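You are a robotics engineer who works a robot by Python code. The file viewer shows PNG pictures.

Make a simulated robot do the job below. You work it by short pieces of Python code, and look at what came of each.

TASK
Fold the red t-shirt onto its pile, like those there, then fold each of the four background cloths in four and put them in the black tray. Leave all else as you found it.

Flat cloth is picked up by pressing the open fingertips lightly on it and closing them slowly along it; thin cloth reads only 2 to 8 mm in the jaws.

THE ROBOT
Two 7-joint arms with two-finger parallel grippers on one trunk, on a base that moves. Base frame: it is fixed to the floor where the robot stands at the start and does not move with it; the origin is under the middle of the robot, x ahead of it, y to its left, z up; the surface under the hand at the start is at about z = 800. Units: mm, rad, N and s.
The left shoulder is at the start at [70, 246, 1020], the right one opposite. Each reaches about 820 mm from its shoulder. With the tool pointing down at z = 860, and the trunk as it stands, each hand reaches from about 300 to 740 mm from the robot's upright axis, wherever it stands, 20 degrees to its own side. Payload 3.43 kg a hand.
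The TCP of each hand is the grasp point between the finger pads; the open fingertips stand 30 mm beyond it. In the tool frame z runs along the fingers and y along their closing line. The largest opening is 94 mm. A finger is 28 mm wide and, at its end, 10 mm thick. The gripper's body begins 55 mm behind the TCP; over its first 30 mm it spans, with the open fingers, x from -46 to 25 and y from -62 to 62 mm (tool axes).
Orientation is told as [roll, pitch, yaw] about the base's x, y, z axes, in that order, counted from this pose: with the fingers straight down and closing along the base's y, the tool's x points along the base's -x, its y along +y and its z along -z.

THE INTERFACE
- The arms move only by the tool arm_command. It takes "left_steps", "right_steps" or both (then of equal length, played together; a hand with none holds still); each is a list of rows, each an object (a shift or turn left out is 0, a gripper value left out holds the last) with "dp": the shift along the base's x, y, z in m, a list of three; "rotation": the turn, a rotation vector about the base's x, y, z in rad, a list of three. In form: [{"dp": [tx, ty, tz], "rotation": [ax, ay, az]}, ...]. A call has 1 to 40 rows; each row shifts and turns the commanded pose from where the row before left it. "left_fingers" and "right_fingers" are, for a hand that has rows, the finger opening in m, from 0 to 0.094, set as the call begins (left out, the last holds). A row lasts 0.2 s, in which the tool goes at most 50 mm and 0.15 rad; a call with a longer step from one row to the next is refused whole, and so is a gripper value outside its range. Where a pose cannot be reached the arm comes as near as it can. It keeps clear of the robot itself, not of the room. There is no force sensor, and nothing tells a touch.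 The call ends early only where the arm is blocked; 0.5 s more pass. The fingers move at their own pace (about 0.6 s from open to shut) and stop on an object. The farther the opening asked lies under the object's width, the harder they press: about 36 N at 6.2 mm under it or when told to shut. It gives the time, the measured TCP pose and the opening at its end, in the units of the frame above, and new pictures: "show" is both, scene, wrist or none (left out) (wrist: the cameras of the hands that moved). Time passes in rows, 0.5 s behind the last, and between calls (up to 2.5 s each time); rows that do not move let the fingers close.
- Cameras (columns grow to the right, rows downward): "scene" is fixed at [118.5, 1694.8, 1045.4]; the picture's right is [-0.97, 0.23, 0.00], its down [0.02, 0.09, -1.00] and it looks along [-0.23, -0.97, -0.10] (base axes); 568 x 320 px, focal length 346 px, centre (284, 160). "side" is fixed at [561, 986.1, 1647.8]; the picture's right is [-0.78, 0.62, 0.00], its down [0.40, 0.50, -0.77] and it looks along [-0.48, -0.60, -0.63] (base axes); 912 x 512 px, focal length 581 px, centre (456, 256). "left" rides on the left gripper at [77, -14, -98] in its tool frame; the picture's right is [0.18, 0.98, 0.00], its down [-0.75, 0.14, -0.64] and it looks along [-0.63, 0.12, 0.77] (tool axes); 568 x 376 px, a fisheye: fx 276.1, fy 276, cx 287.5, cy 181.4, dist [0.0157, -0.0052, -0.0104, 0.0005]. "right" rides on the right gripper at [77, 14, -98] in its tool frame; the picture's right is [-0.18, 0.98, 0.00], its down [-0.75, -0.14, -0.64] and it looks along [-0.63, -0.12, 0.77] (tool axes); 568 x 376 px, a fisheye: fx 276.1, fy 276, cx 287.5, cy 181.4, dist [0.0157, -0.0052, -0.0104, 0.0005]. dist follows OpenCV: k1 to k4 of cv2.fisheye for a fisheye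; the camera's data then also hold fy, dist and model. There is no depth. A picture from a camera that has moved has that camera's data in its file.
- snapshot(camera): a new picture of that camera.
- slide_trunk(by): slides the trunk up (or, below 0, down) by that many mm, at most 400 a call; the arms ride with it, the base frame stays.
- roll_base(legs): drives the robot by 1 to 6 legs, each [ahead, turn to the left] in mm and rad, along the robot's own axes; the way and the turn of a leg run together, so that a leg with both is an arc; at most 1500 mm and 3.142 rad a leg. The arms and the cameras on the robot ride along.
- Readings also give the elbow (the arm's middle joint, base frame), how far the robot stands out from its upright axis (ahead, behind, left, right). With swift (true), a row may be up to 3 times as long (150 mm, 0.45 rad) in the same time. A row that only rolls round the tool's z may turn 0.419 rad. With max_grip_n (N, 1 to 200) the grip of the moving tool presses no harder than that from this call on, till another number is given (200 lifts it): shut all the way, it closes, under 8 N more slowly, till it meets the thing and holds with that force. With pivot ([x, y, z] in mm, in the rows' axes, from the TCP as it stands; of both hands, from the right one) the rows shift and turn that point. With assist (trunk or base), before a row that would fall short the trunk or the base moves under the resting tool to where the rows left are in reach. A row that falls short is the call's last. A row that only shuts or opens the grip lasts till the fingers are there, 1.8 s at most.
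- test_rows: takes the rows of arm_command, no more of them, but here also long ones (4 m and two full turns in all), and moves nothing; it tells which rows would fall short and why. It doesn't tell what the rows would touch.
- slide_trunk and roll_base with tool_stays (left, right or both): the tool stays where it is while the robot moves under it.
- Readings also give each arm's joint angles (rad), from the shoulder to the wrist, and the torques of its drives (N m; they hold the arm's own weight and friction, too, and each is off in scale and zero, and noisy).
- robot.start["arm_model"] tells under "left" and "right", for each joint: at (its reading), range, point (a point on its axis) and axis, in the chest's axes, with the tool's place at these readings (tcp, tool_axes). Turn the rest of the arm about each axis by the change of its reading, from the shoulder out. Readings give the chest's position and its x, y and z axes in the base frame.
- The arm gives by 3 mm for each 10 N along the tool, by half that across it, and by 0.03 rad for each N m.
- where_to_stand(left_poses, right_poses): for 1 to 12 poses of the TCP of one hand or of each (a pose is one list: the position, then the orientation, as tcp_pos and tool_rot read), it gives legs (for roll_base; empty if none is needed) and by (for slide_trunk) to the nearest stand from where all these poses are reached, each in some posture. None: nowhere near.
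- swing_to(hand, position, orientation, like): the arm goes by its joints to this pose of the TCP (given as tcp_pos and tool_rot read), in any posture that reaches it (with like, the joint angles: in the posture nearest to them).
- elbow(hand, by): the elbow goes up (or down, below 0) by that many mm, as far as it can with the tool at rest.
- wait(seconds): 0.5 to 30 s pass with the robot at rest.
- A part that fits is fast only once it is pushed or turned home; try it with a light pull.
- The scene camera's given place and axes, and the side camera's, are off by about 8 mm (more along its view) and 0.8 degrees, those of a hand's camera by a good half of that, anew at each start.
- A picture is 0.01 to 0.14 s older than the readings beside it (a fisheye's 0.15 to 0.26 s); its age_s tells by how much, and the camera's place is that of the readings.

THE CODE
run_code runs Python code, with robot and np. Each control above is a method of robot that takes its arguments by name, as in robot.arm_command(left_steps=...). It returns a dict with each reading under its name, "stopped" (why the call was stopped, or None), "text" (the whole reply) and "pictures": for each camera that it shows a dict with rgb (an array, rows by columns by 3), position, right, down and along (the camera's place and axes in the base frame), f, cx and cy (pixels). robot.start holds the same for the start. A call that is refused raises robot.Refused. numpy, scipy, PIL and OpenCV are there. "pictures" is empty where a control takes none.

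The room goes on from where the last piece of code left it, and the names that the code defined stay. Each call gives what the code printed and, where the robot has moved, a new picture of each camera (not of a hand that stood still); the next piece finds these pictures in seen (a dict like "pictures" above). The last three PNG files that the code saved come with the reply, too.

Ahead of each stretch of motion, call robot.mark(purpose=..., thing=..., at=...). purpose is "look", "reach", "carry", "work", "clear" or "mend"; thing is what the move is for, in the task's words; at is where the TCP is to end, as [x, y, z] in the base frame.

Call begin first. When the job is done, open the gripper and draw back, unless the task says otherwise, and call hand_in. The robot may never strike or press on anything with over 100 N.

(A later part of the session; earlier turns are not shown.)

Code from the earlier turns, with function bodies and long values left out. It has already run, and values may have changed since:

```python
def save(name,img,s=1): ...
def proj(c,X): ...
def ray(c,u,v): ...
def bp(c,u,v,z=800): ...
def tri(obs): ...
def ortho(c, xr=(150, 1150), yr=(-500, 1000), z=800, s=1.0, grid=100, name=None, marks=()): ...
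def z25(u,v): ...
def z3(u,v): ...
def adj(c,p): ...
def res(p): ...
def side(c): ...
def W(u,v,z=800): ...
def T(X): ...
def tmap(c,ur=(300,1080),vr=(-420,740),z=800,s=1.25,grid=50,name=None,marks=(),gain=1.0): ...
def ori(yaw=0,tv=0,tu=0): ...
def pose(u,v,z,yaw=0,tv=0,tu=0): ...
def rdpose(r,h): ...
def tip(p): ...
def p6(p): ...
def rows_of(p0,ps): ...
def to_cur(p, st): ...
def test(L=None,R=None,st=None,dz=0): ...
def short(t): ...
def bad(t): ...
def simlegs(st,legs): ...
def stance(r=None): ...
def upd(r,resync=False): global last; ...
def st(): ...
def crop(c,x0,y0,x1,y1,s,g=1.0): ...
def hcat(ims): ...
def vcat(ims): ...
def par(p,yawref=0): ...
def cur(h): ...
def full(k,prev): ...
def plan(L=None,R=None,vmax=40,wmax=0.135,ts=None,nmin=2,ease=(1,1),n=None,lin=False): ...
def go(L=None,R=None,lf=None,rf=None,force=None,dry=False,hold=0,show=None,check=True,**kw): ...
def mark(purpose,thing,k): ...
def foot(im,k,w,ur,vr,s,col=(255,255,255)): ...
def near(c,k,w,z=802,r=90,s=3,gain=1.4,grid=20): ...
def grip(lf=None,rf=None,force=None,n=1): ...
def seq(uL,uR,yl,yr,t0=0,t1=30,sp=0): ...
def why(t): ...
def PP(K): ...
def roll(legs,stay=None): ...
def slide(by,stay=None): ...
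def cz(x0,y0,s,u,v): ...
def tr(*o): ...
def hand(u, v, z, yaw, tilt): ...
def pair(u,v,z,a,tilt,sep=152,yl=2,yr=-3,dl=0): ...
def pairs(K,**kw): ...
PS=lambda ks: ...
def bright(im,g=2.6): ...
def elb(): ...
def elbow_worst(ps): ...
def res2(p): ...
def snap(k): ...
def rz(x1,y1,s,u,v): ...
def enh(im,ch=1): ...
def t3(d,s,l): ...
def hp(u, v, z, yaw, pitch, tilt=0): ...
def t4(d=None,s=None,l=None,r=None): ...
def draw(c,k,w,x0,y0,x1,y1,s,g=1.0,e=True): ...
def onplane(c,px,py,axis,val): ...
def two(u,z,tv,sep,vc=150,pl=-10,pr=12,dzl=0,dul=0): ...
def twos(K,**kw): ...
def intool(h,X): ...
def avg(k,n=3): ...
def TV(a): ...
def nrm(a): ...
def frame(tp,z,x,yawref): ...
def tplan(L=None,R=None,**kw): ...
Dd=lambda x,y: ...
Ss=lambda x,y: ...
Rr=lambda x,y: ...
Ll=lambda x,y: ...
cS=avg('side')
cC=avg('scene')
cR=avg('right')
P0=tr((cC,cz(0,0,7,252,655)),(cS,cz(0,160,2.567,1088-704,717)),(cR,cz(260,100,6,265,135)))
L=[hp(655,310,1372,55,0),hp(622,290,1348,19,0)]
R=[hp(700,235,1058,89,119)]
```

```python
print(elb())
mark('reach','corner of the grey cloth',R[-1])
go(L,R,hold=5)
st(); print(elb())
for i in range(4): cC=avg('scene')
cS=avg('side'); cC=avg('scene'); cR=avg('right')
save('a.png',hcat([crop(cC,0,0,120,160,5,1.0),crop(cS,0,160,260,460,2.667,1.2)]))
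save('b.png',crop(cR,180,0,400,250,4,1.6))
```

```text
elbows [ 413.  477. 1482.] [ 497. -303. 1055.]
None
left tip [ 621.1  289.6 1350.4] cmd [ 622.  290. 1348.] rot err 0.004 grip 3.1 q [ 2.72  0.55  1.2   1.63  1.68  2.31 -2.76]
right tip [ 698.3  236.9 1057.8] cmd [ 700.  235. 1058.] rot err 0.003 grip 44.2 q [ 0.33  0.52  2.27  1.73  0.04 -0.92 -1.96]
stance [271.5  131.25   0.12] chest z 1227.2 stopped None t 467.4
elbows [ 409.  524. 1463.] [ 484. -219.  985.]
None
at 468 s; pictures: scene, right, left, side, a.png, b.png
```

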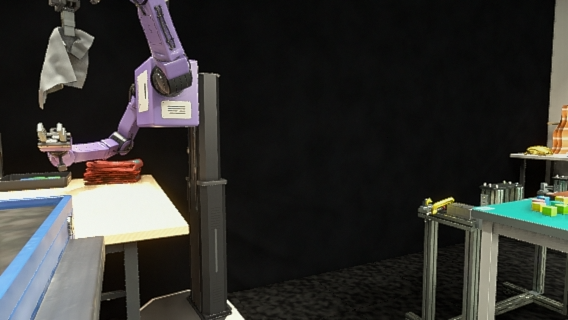

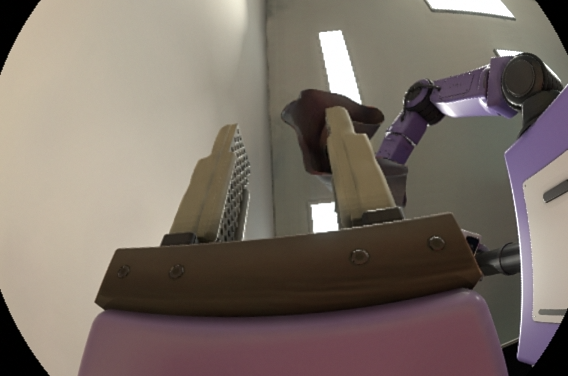

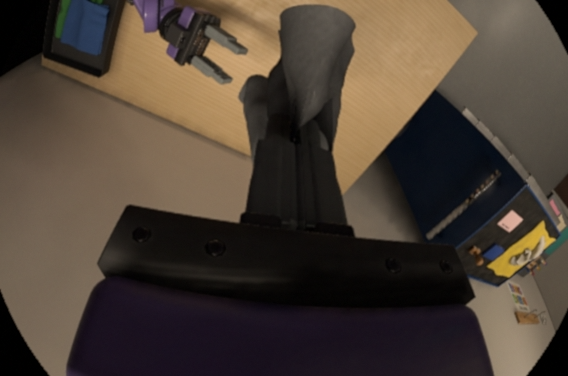

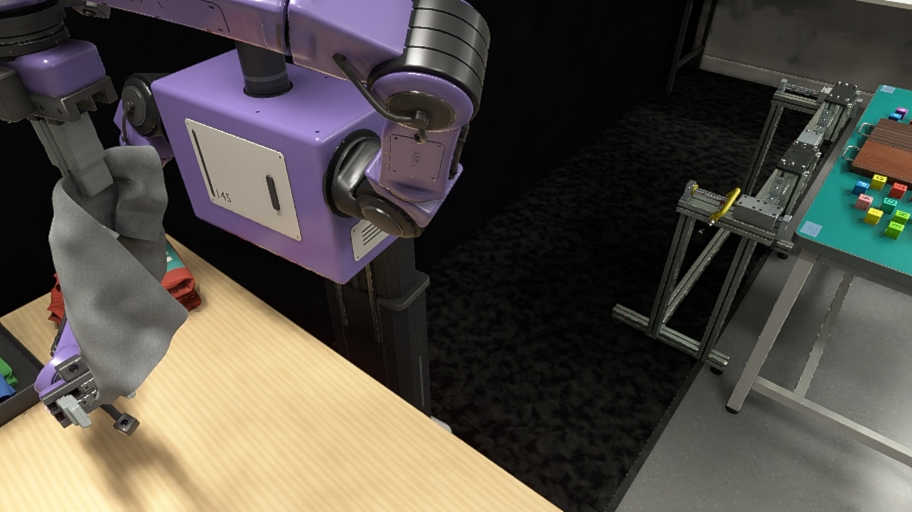

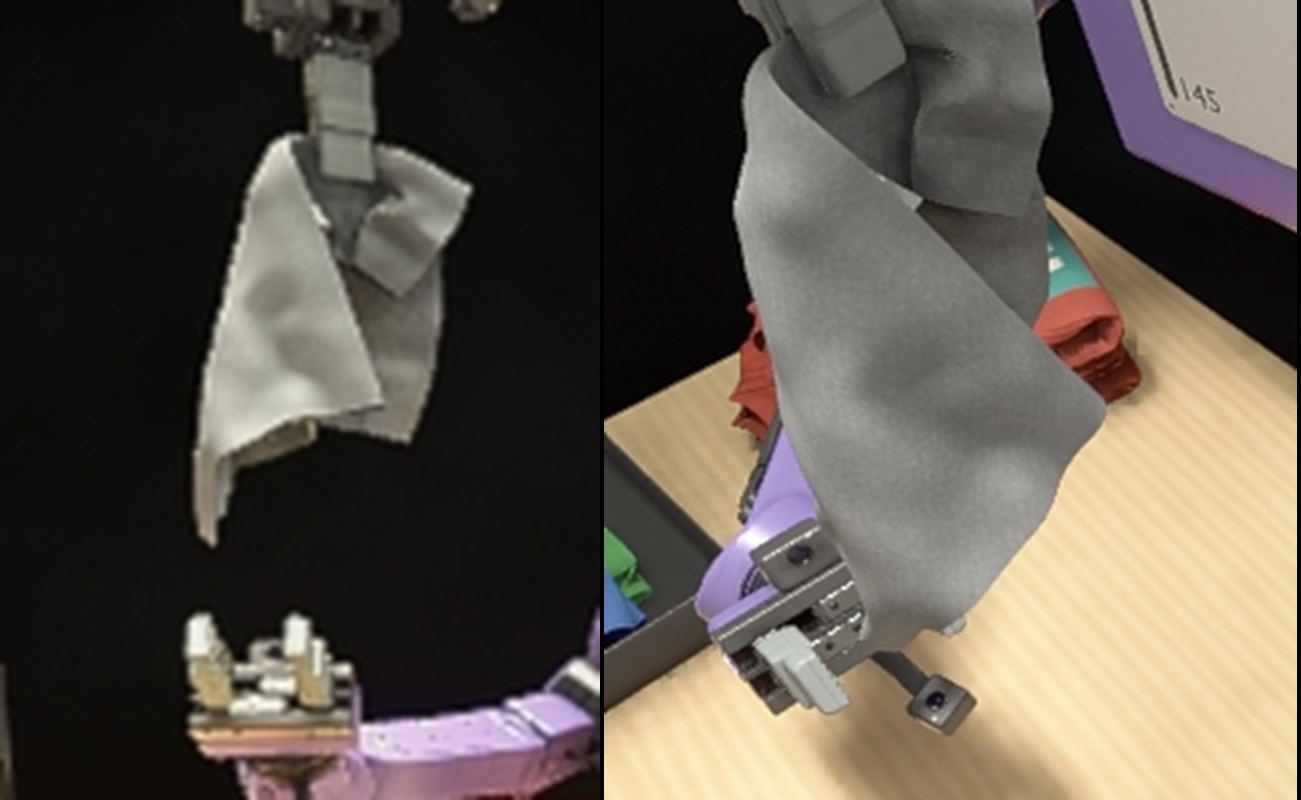

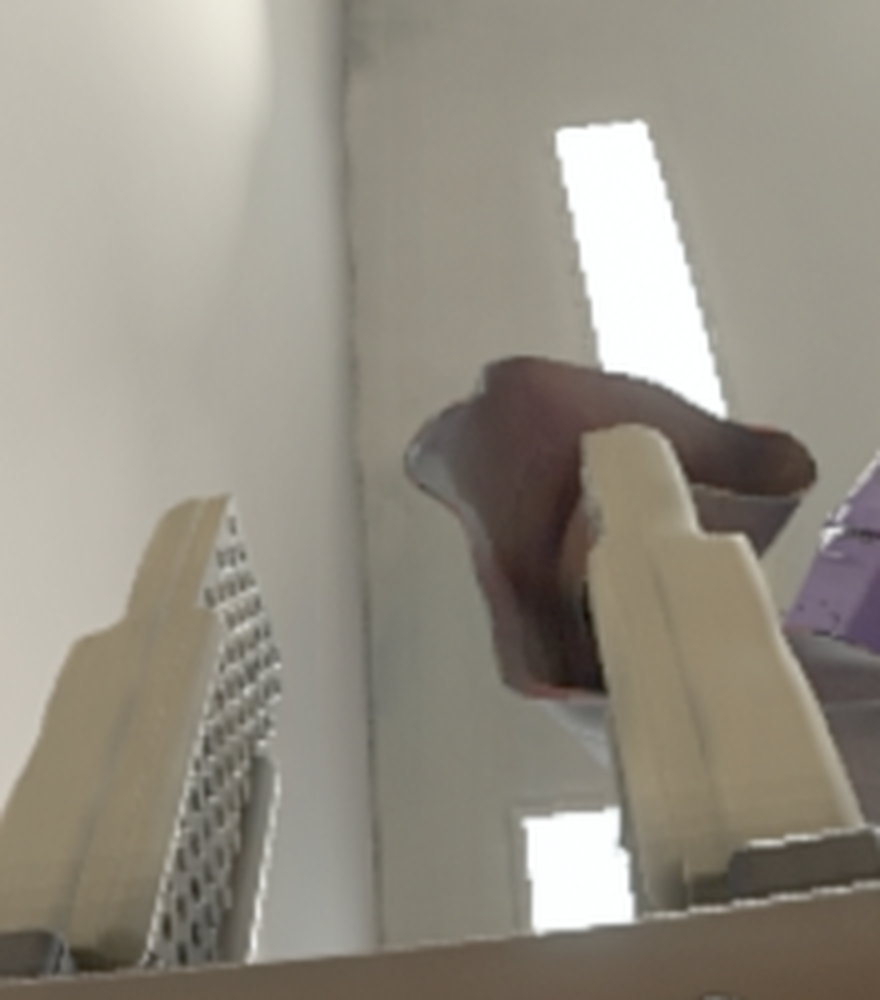

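```python
a=(cC,cz(0,0,5,210,547)); b=(cS,cz(0,160,2.667,865-604,645))
P0=tr(a,b); print(P0)
for q in [(410,460),(490,365),(445,410)]:
    print(q,tr(a,b,(cR,cz(180,0,4,*q))))
cL=avg('left',5)
save('a.png',crop(cL,420,160,568,340,6,1.5))
```

```text
(array([ 706.3,  287.2, 1111.7]), array([0.5, 0.5]))
(410, 460) (array([ 707. ,  290.3, 1111.7]), array([1.6, 2. , 2.7]))
(490, 365) (array([ 700.3,  303.2, 1112.5]), array([ 3.3, 12.6, 13.6]))
(445, 410) (array([ 704. ,  297.6, 1112.5]), array([1.2, 7.2, 6.7]))
at 468 s; pictures: a.png
```

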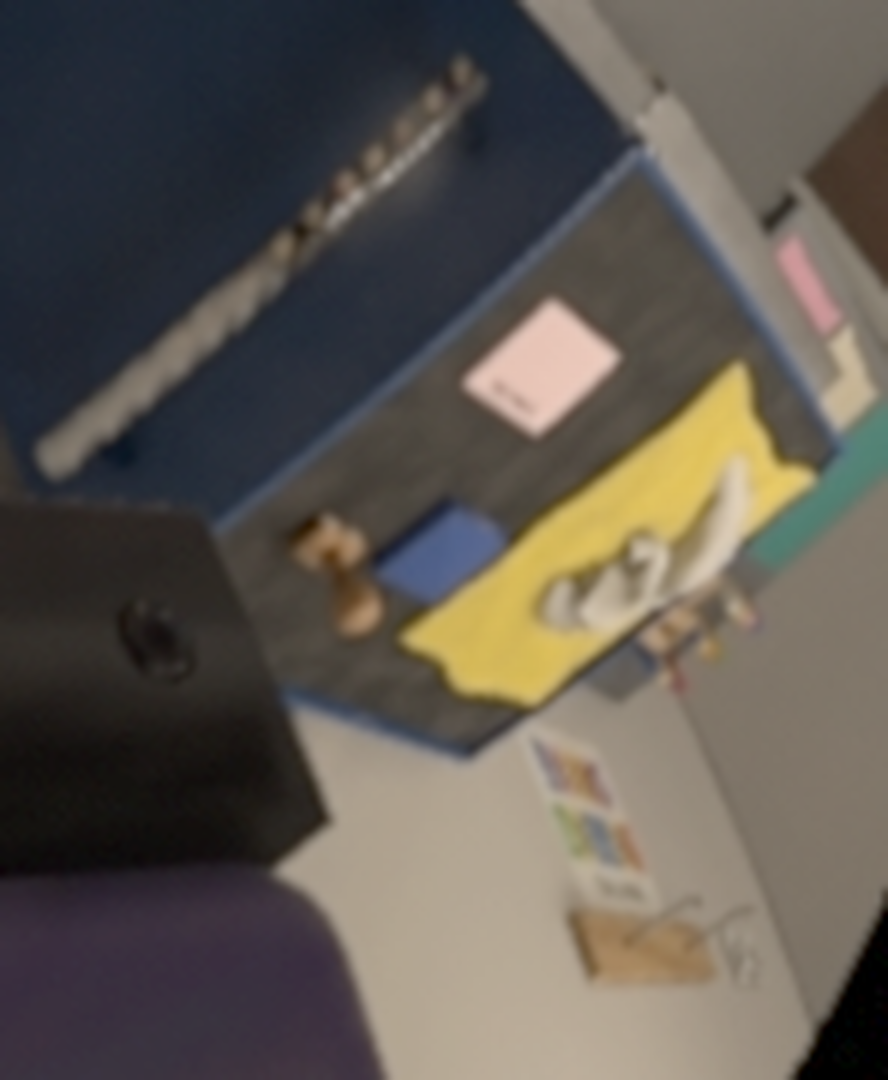

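```python
R=[hp(702,268,1108,89,121),hp(703,303,1135,89,121)]
print(tplan(None,R))
mark('reach','corner of the grey cloth',R[-1])
go(None,R,hold=1)
st()
cS=avg('side'); cC=avg('scene'); cR=avg('right')
save('a.png',hcat([crop(cC,0,60,80,140,8,1.0),crop(cS,30,320,160,450,4.925,1.3)]))
save('b.png',crop(cR,180,0,400,250,4,1.8))
```

```text
('every row is in reach', -236)
left tip [ 621.   289.1 1350.5] cmd [ 622.  290. 1348.] rot err 0.004 grip 3.1 q [ 2.72  0.55  1.2   1.63  1.68  2.31 -2.76]
right tip [ 702.   303.6 1136.6] cmd [ 703.  303. 1135.] rot err 0.004 grip 44.2 q [ 0.49  0.37  2.21  1.76 -0.04 -0.67 -1.97]
stance [271.5  131.25   0.12] chest z 1227.2 stopped None t 469.3
at 470 s; pictures: scene, right, side, a.png, b.png
```

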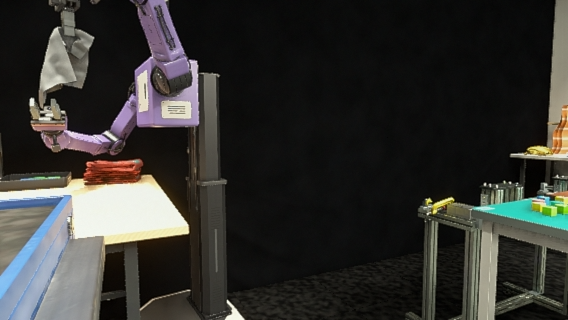

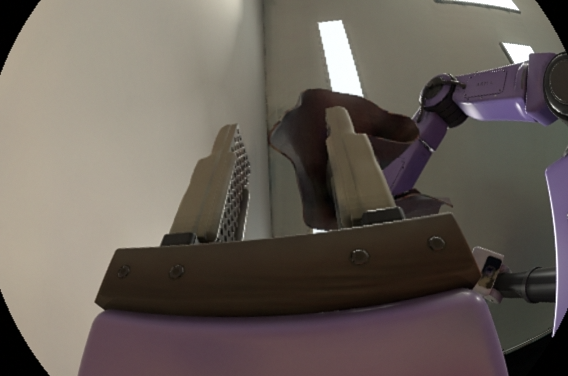

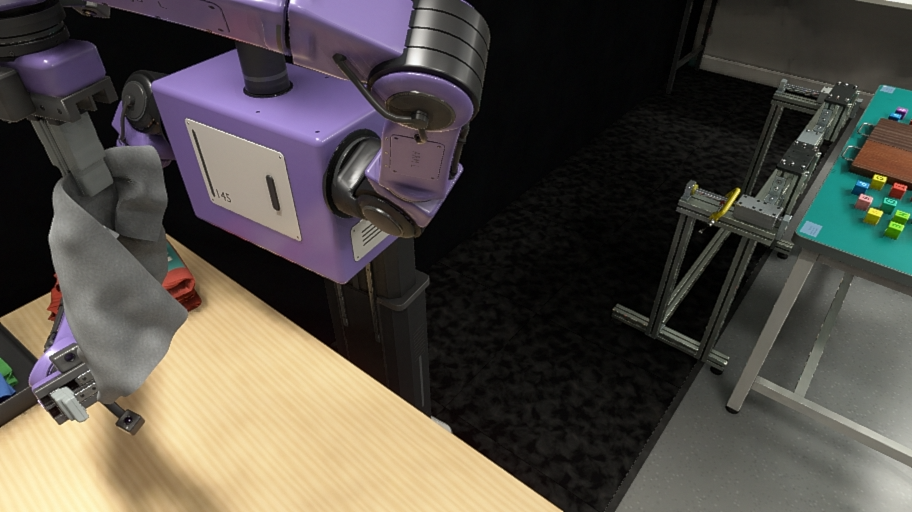

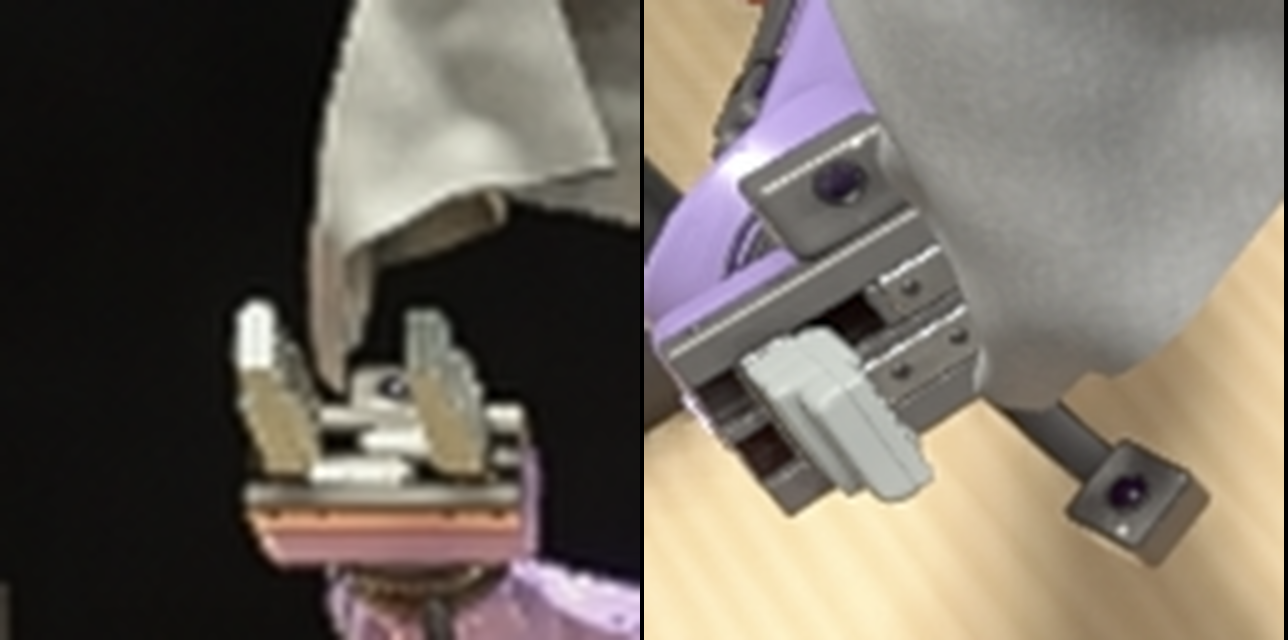

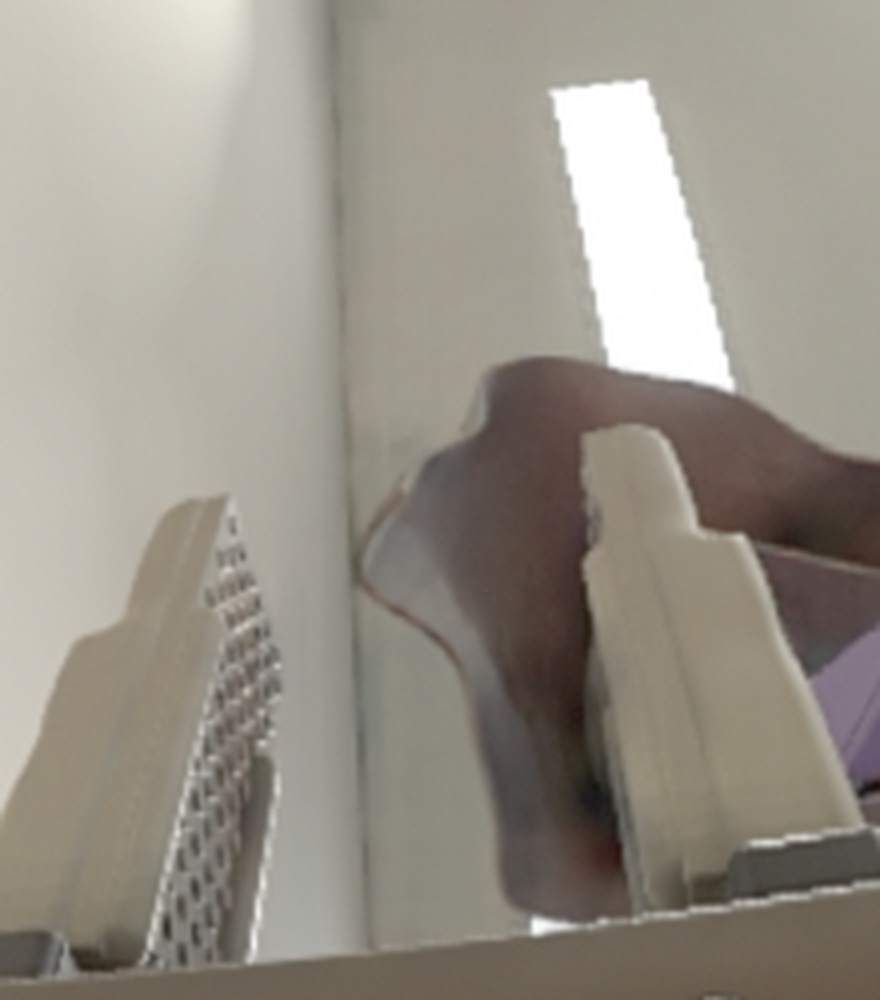

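```python
P0=tr((cC,cz(0,60,8,340,392)),(cR,cz(180,0,4,360,570)))
print(P0, intool('right',P0[0]))
```

```text
(array([ 705.6,  289.7, 1112.7]), array([1.5, 1.5])) [13.4 -3.8  5.9]
at 470 s; pictures: none, as the robot has not moved
```

```python
grip(None,0,40,n=2)
st()
cR=avg('right'); cC=avg('scene')
save('a.png',hcat([crop(cC,0,60,80,140,8,1.0),crop(cR,220,70,380,230,4,1.8)]))
R1=[hp(690,260,1160,89,75),hp(680,185,1205,90,25)]
L1=[hp(650,360,1310,40,0),hp(680,410,1235,65,0)]
print(tplan(L1,R1))
```

```text
left tip [ 621.   289.7 1350.4] cmd [ 622.  290. 1348.] rot err 0.004 grip 3.1 q [ 2.72  0.55  1.2   1.63  1.68  2.31 -2.76]
right tip [ 701.5  303.3 1137. ] cmd [ 703.  303. 1135.] rot err 0.002 grip 2.0 q [ 0.48  0.37  2.22  1.75 -0.04 -0.68 -1.97]
stance [271.5  131.25   0.12] chest z 1227.2 stopped None t 471.4
('every row is in reach', -277)
at 471 s; pictures: scene, right, side, a.png
```

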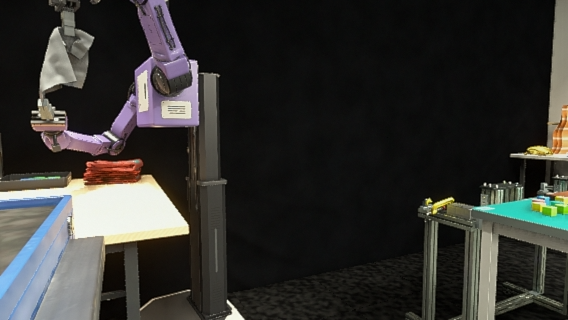

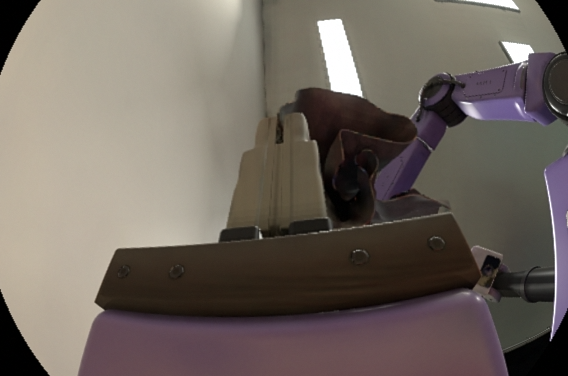

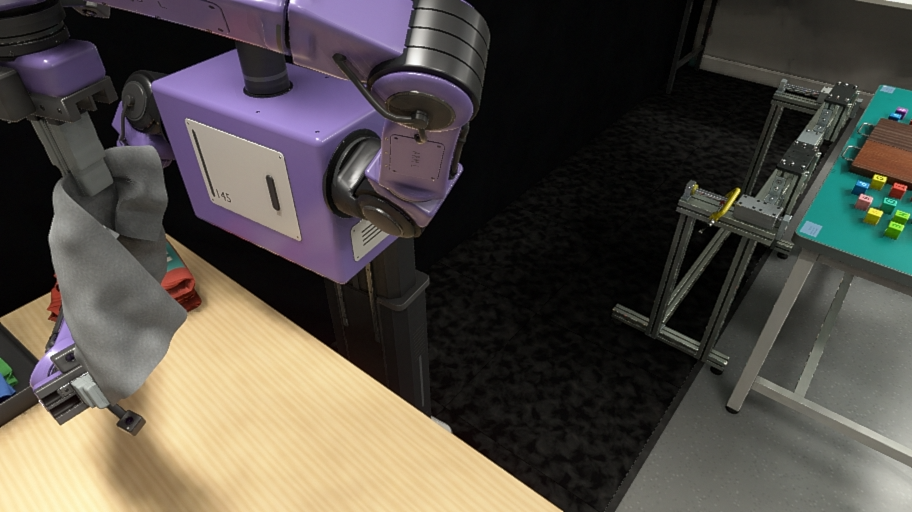

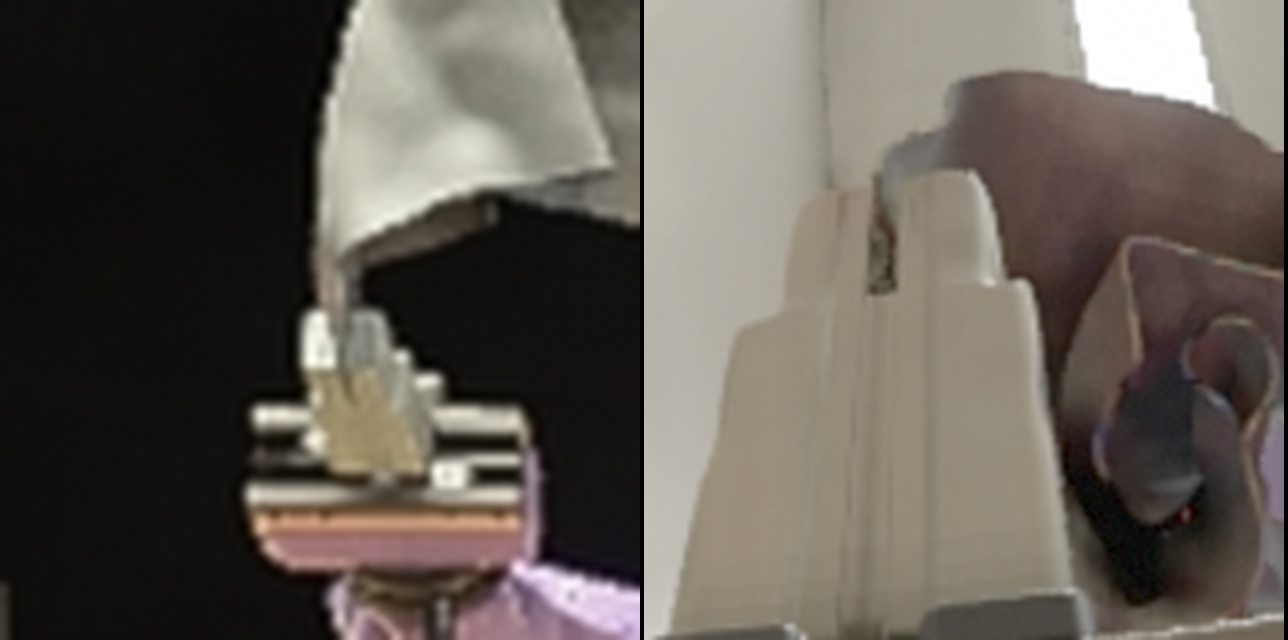

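```python
R1=[hp(698,262,1162,89,75),hp(685,188,1205,90,25)]
L1=[hp(636,355,1310,22,0),hp(655,398,1230,28,0)]
R2=[hp(680,168,1213,90,0),hp(675,155,1218,90,-18)]
L2=[hp(690,440,1160,85,-35),hp(700,420,1060,95,-70)]
print(tplan(L1,R1))
print(tplan(L1+L2,R1+R2))
L2b=[hp(690,440,1160,110,-40),hp(700,420,1060,95,-70)]
print(tplan(L1+L2b,R1+R2))
```

```text
('every row is in reach', -274)
('every row is in reach', -274)
('every row is in reach', -274)
at 471 s; pictures: scene, side
```

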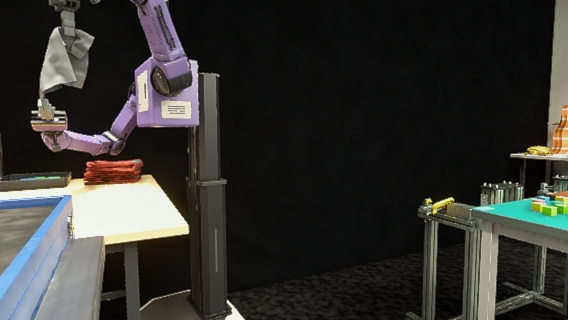

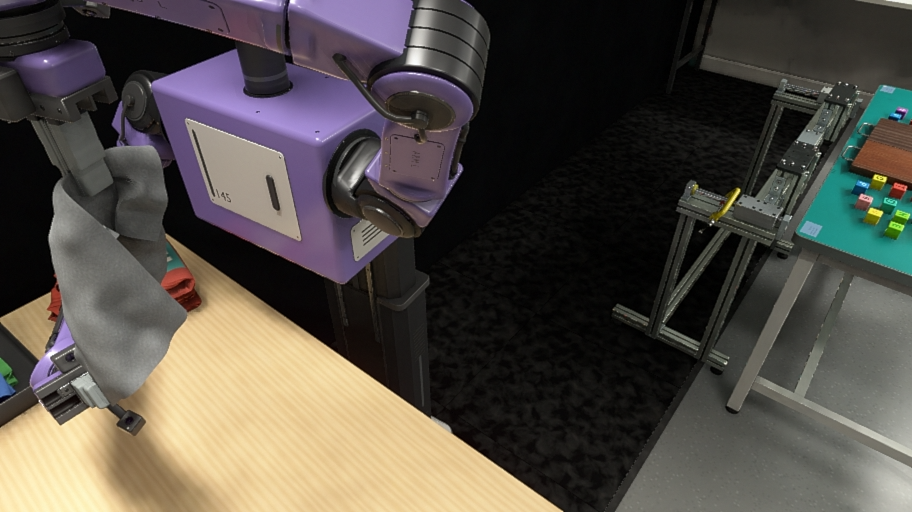

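```python
mark('work','grey cloth (hand it over to hang by its corner)',R1[-1])
go(L1,R1)
mark('reach','second corner of the grey cloth',L2[-1])
go(L2,R2,lf=56,hold=5)
st()
for i in range(4): cC=avg('scene')
cS=avg('side'); cC=avg('scene'); cL=avg('left')
save('a.png',hcat([crop(cC,0,60,120,200,6,1.0),crop(cS,0,160,260,480,2.625,1.2)]))
save('b.png',crop(cL,100,0,468,260,3,1.8))
```

```text
left tip [ 701.   418.7 1063.4] cmd [ 700.  420. 1060.] rot err 0.004 grip 55.9 q [ 1.9   1.35  0.95  1.72  2.51  1.39 -2.17]
right tip [ 674.1  157.2 1220.6] cmd [ 675.  155. 1218.] rot err 0.004 grip 2.0 q [ 2.78 -0.08  0.82  1.53  0.22 -1.91  0.05]
stance [271.5  131.25   0.12] chest z 1227.4 stopped None t 480.0
at 482 s; pictures: scene, right, left, side, a.png, b.png
```

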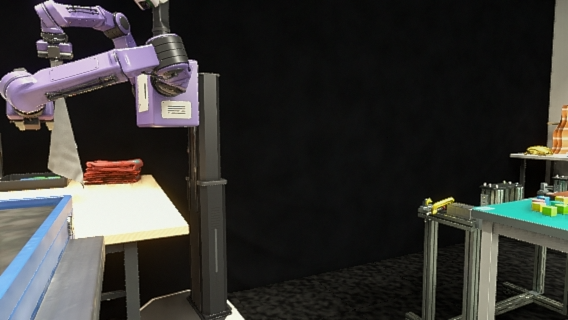

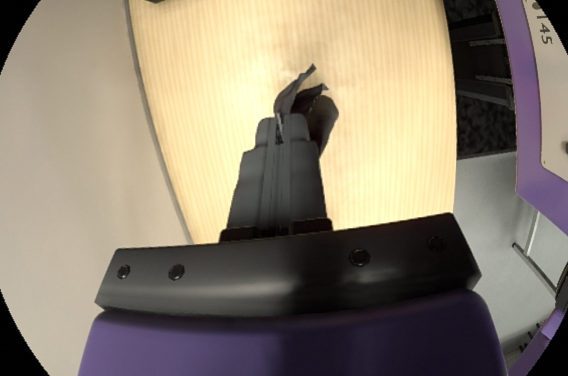

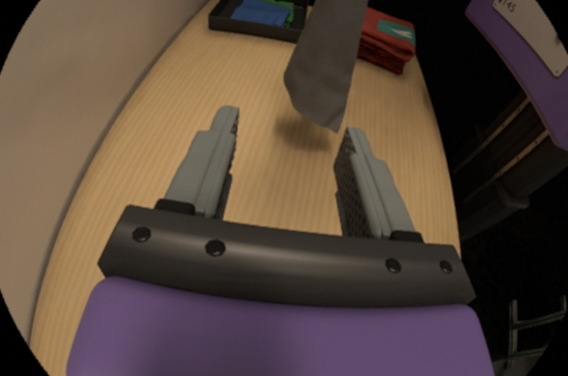

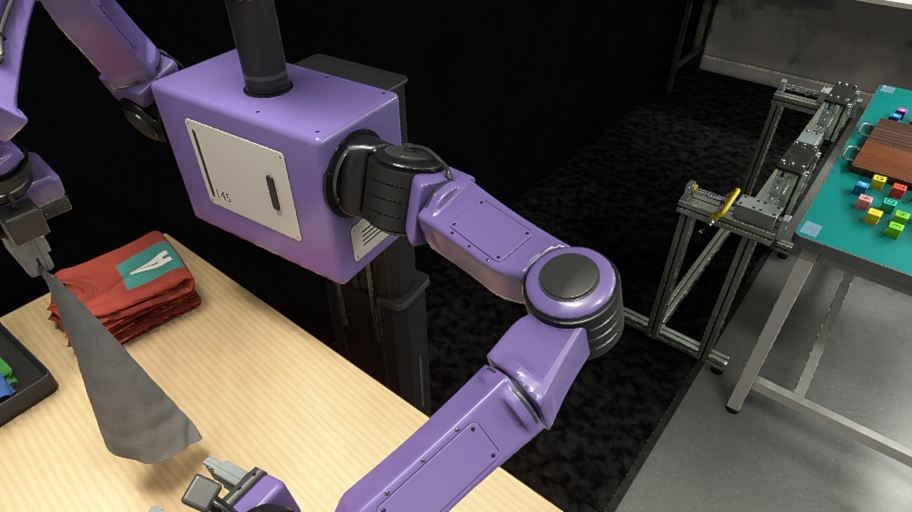

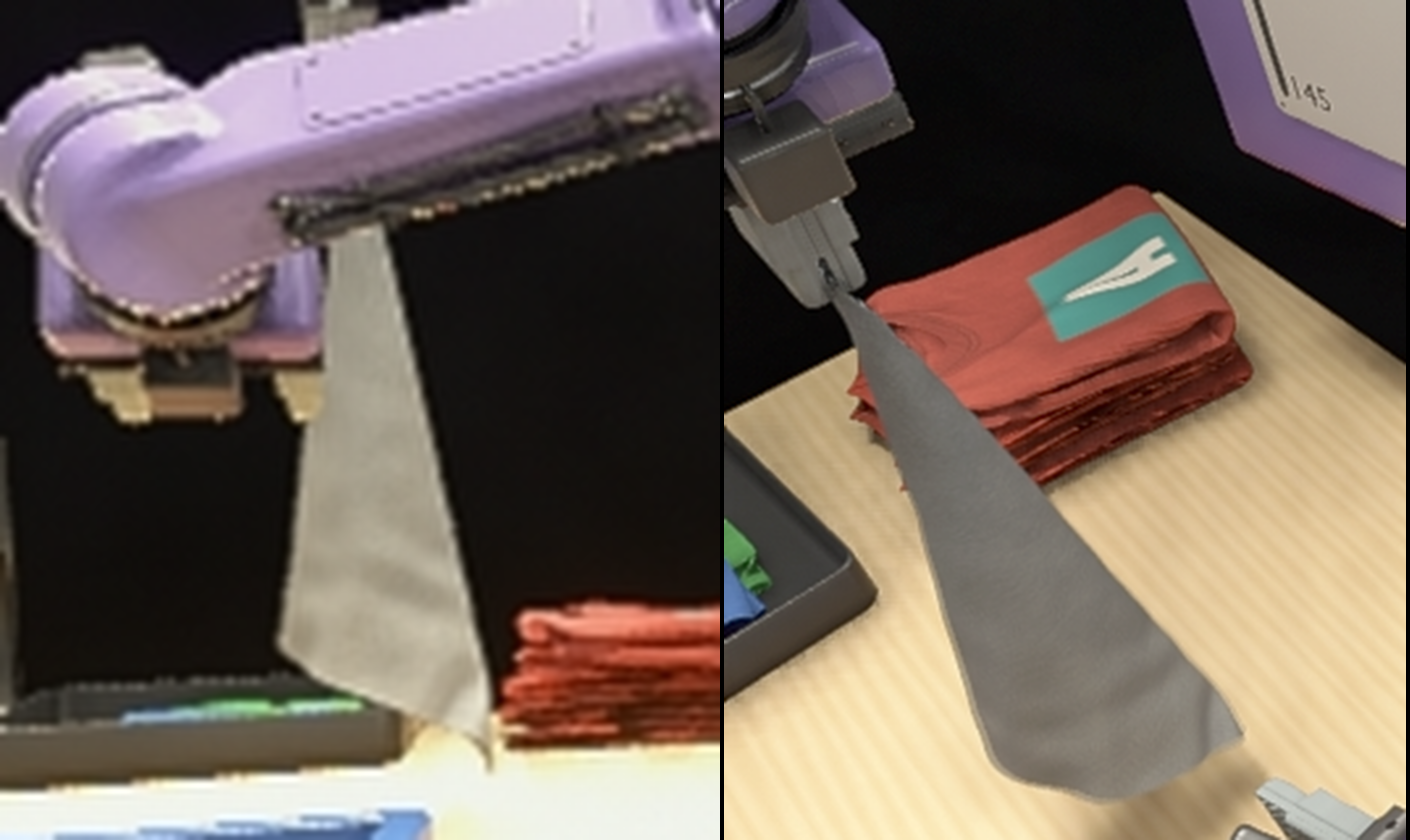

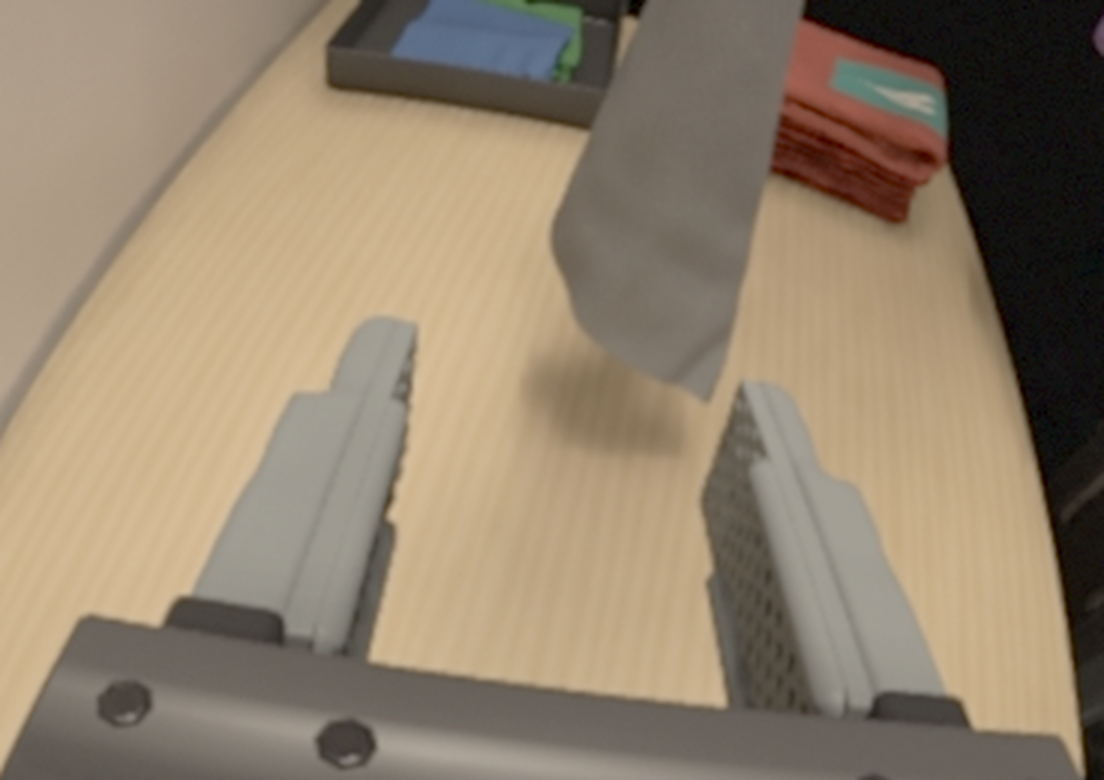

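```python
cR=avg('right',5)
save('a.png',crop(cR,250,40,370,170,8,2.0))
print('bottom',tr((cC,cz(0,60,6,490,770)),(cS,cz(0,160,2.625,1243-724,737)),(cL,cz(100,0,3,708,400))))
print('left bulge',tr((cC,cz(0,60,6,279,650)),(cS,cz(0,160,2.625,990-724,760)),(cL,cz(100,0,3,553,240))))
Rt=np.array([674.1,157.2,1220.6])
def on_sphere(c,px,py,C,r):
    out=[]
    for z in np.arange(860,1150,1.0):
        X=onplane(c,px,py,2,z)
        out.append((abs(np.linalg.norm(np.array(X)-C)-r),X))
    return min(out,key=lambda t:t[0])[1]
for q in [(314,65),(327,89)]:
    print(q,[np.round(on_sphere(cR,*q,Rt,r)) for r in (255,270)])
```

```text
bottom (array([615.2, 199.7, 839.7]), array([2.7, 1.2, 3.7]))
left bulge (array([720.2, 171.6, 911.9]), array([3. , 6.8, 8.6]))
(314, 65) [array([644., 112., 971.]), array([644., 111., 956.])]
(327, 89) [array([632., 148., 969.]), array([630., 149., 954.])]
at 483 s; pictures: a.png
```

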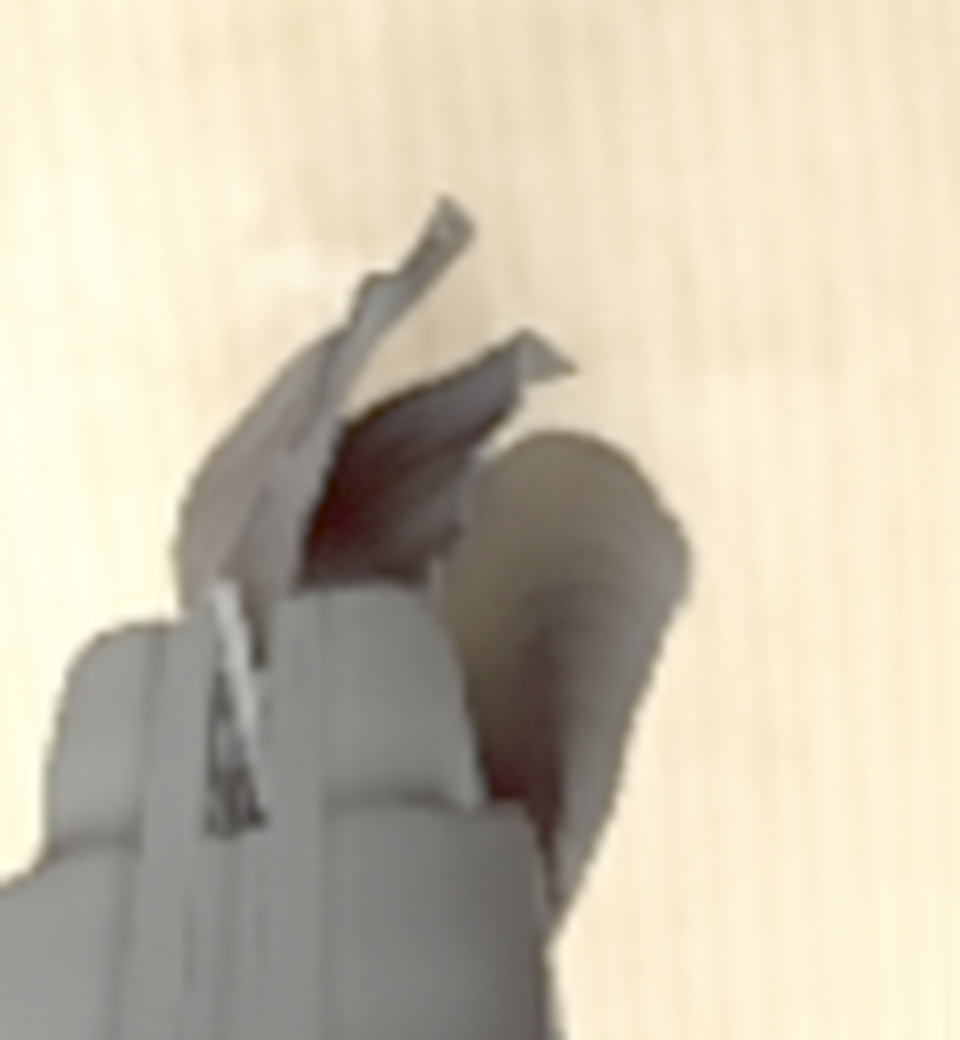

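```python
R=[hp(670,163,1220,42,-18),hp(666,170,1222,-5,-18)]
L=[hp(665,365,1025,102,-72),hp(636,315,998,108,-73)]
print(tplan(L,R))
```

```text
('every row is in reach', -144)
at 483 s; pictures: scene, side
```

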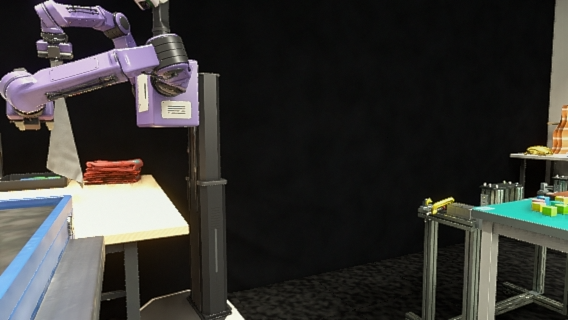

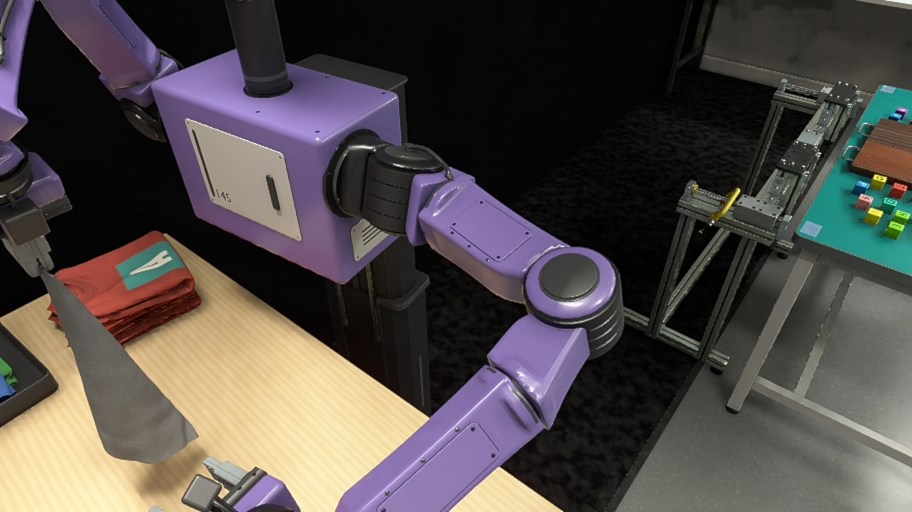

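```python
mark('reach','second corner of the grey cloth',L[-1])
go(L,R,lf=34,hold=5)
st()
for i in range(6): cC=avg('scene')
cS=avg('side'); cC=avg('scene'); cL=avg('left'); cR=avg('right')
save('a.png',hcat([crop(cC,0,60,120,200,6,1.0),crop(cS,0,240,210,500,3.23,1.3)]))
save('b.png',hcat([crop(cL,180,0,400,200,3.5,2.0),crop(cR,250,40,370,170,5.385,2.0)]))
```

```text
left tip [ 635.4  314.7 1002. ] cmd [636. 315. 998.] rot err 0.003 grip 33.9 q [ 1.75  1.51  0.85  2.22  2.74  0.67 -2.08]
right tip [ 665.3  171.4 1224.5] cmd [ 666.  170. 1222.] rot err 0.007 grip 2.0 q [ 2.81 -0.1   0.56  1.5   0.72 -1.87  1.35]
stance [271.5  131.25   0.12] chest z 1227.7 stopped None t 486.9
at 488 s; pictures: scene, right, left, side, a.png, b.png
```

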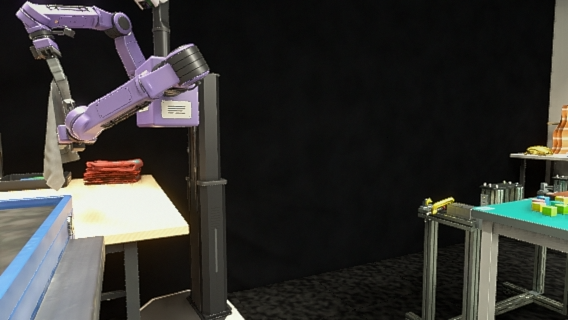

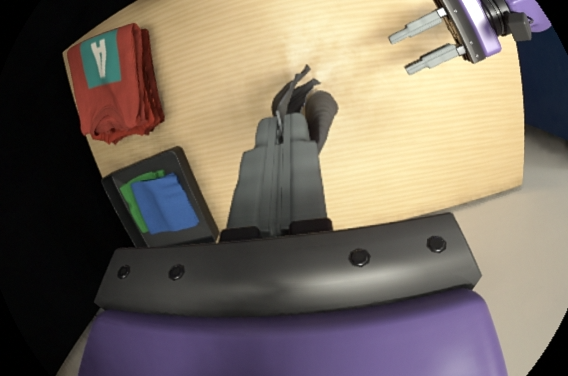

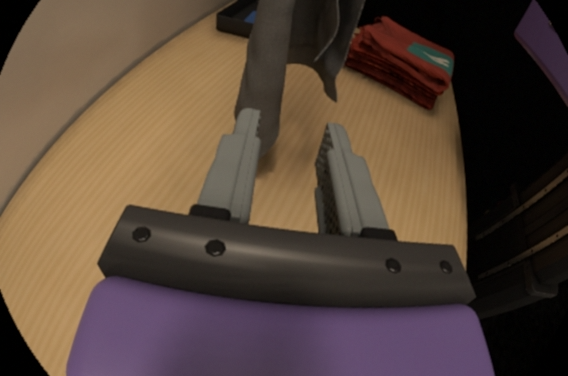

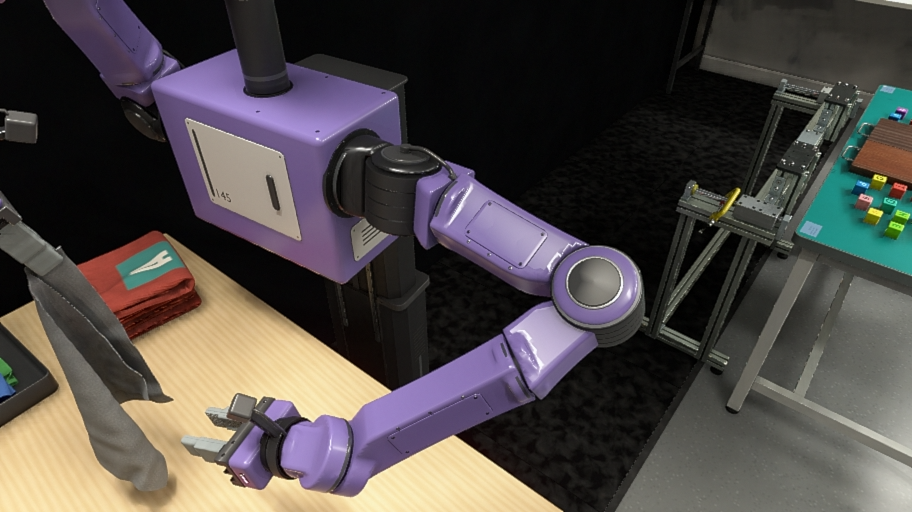

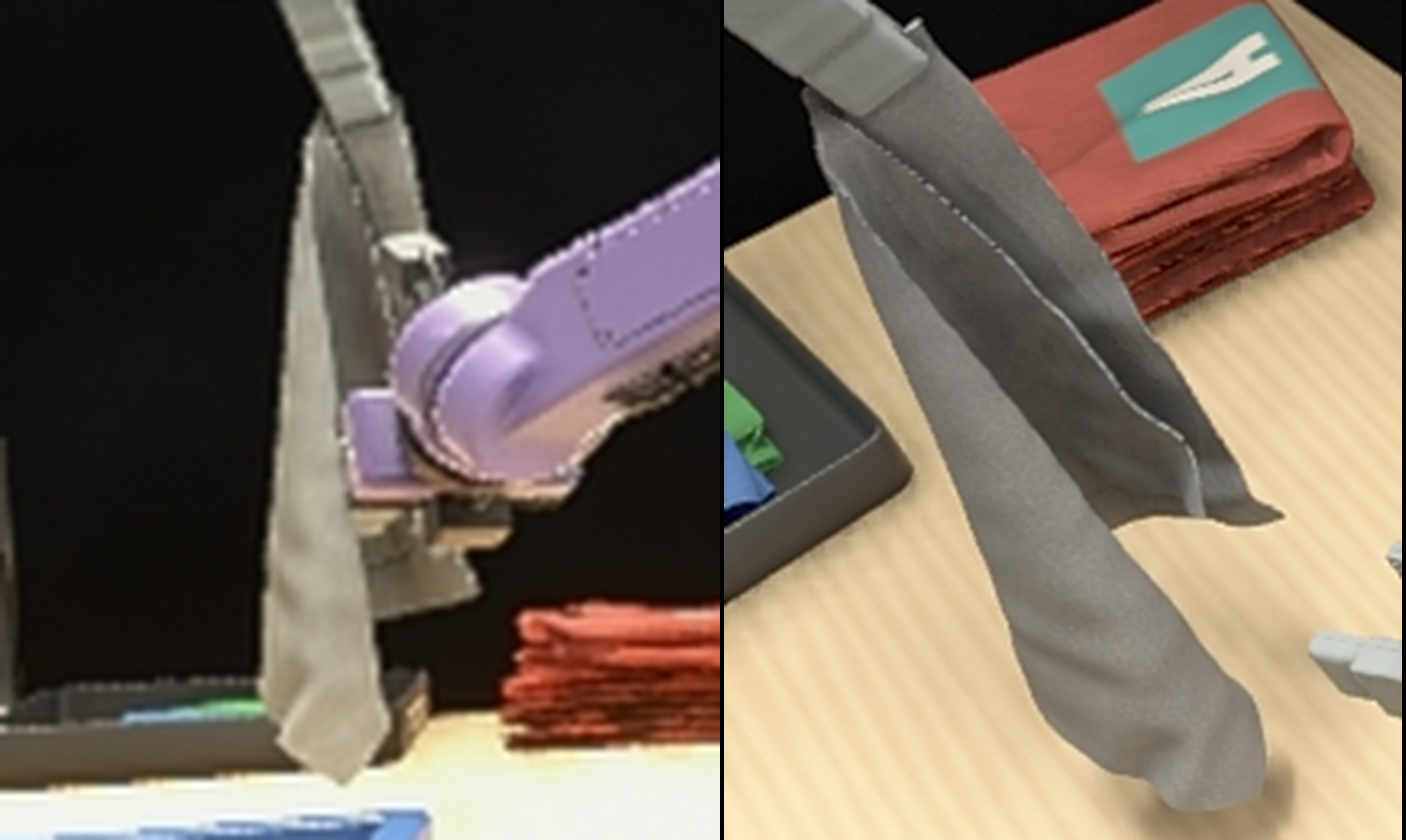

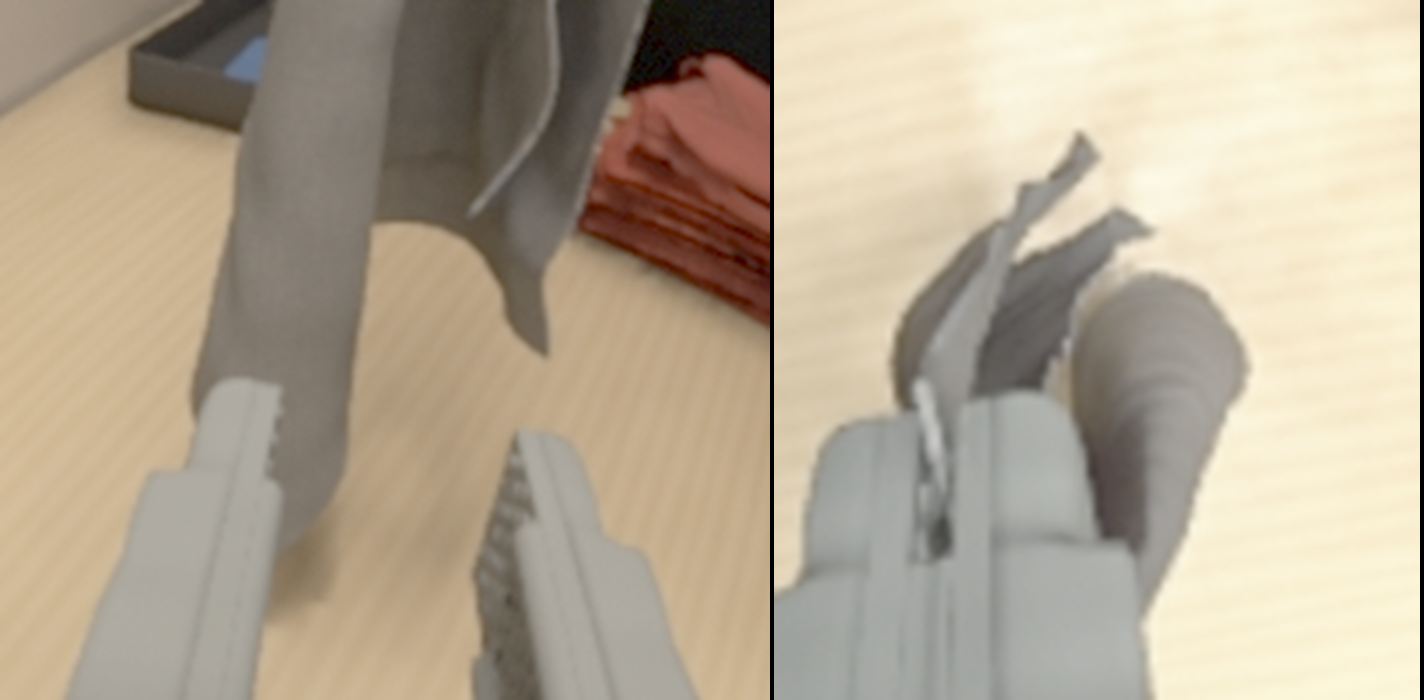

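```python
S=lambda x,y:(cS,cz(0,240,3.23,x-724,y)); Lc=lambda x,y:(cL,cz(180,0,3.5,x,y)); Rc=lambda x,y:(cR,cz(250,40,5.385,x-774,y))
B=tr(S(1203,515),Lc(470,213),Rc(1153,231)); print('B',B, tr(S(1203,515),Lc(470,213)), tr(Lc(470,213),Rc(1153,231)))
A=tr(S(1283,517),Lc(547,355),Rc(1082,132)); print('A',A, tr(S(1283,517),Lc(547,355)))
print('Bkink',tr(S(1187,443),Lc(550,110),Rc(1118,209)))
print('Akink',tr(S(1250,495),Lc(543,270)))
im=tmap(cR,ur=(590,750),vr=(110,290),z=975,s=5,grid=10,gain=1.8)
save('a.png',im)
save('b.png',crop(cS,80,330,190,430,9,1.8))
```

```text
B (array([649.2, 205.6, 986.8]), array([1.1, 2. , 1.5])) (array([649.9, 211.8, 991.6]), array([0.3, 0.3])) (array([649.5, 205.1, 987.4]), array([1.6, 1.6]))
A (array([619.5, 194.9, 945.9]), array([1.3, 1.8, 1.8])) (array([621.1, 202.6, 952.6]), array([0.3, 0.3]))
Bkink (array([ 640. ,  197.3, 1017.7]), array([0.8, 1.1, 0.4]))
Akink (array([629.6, 206.8, 980.3]), array([0.1, 0.1]))
at 488 s; pictures: a.png, b.png
```

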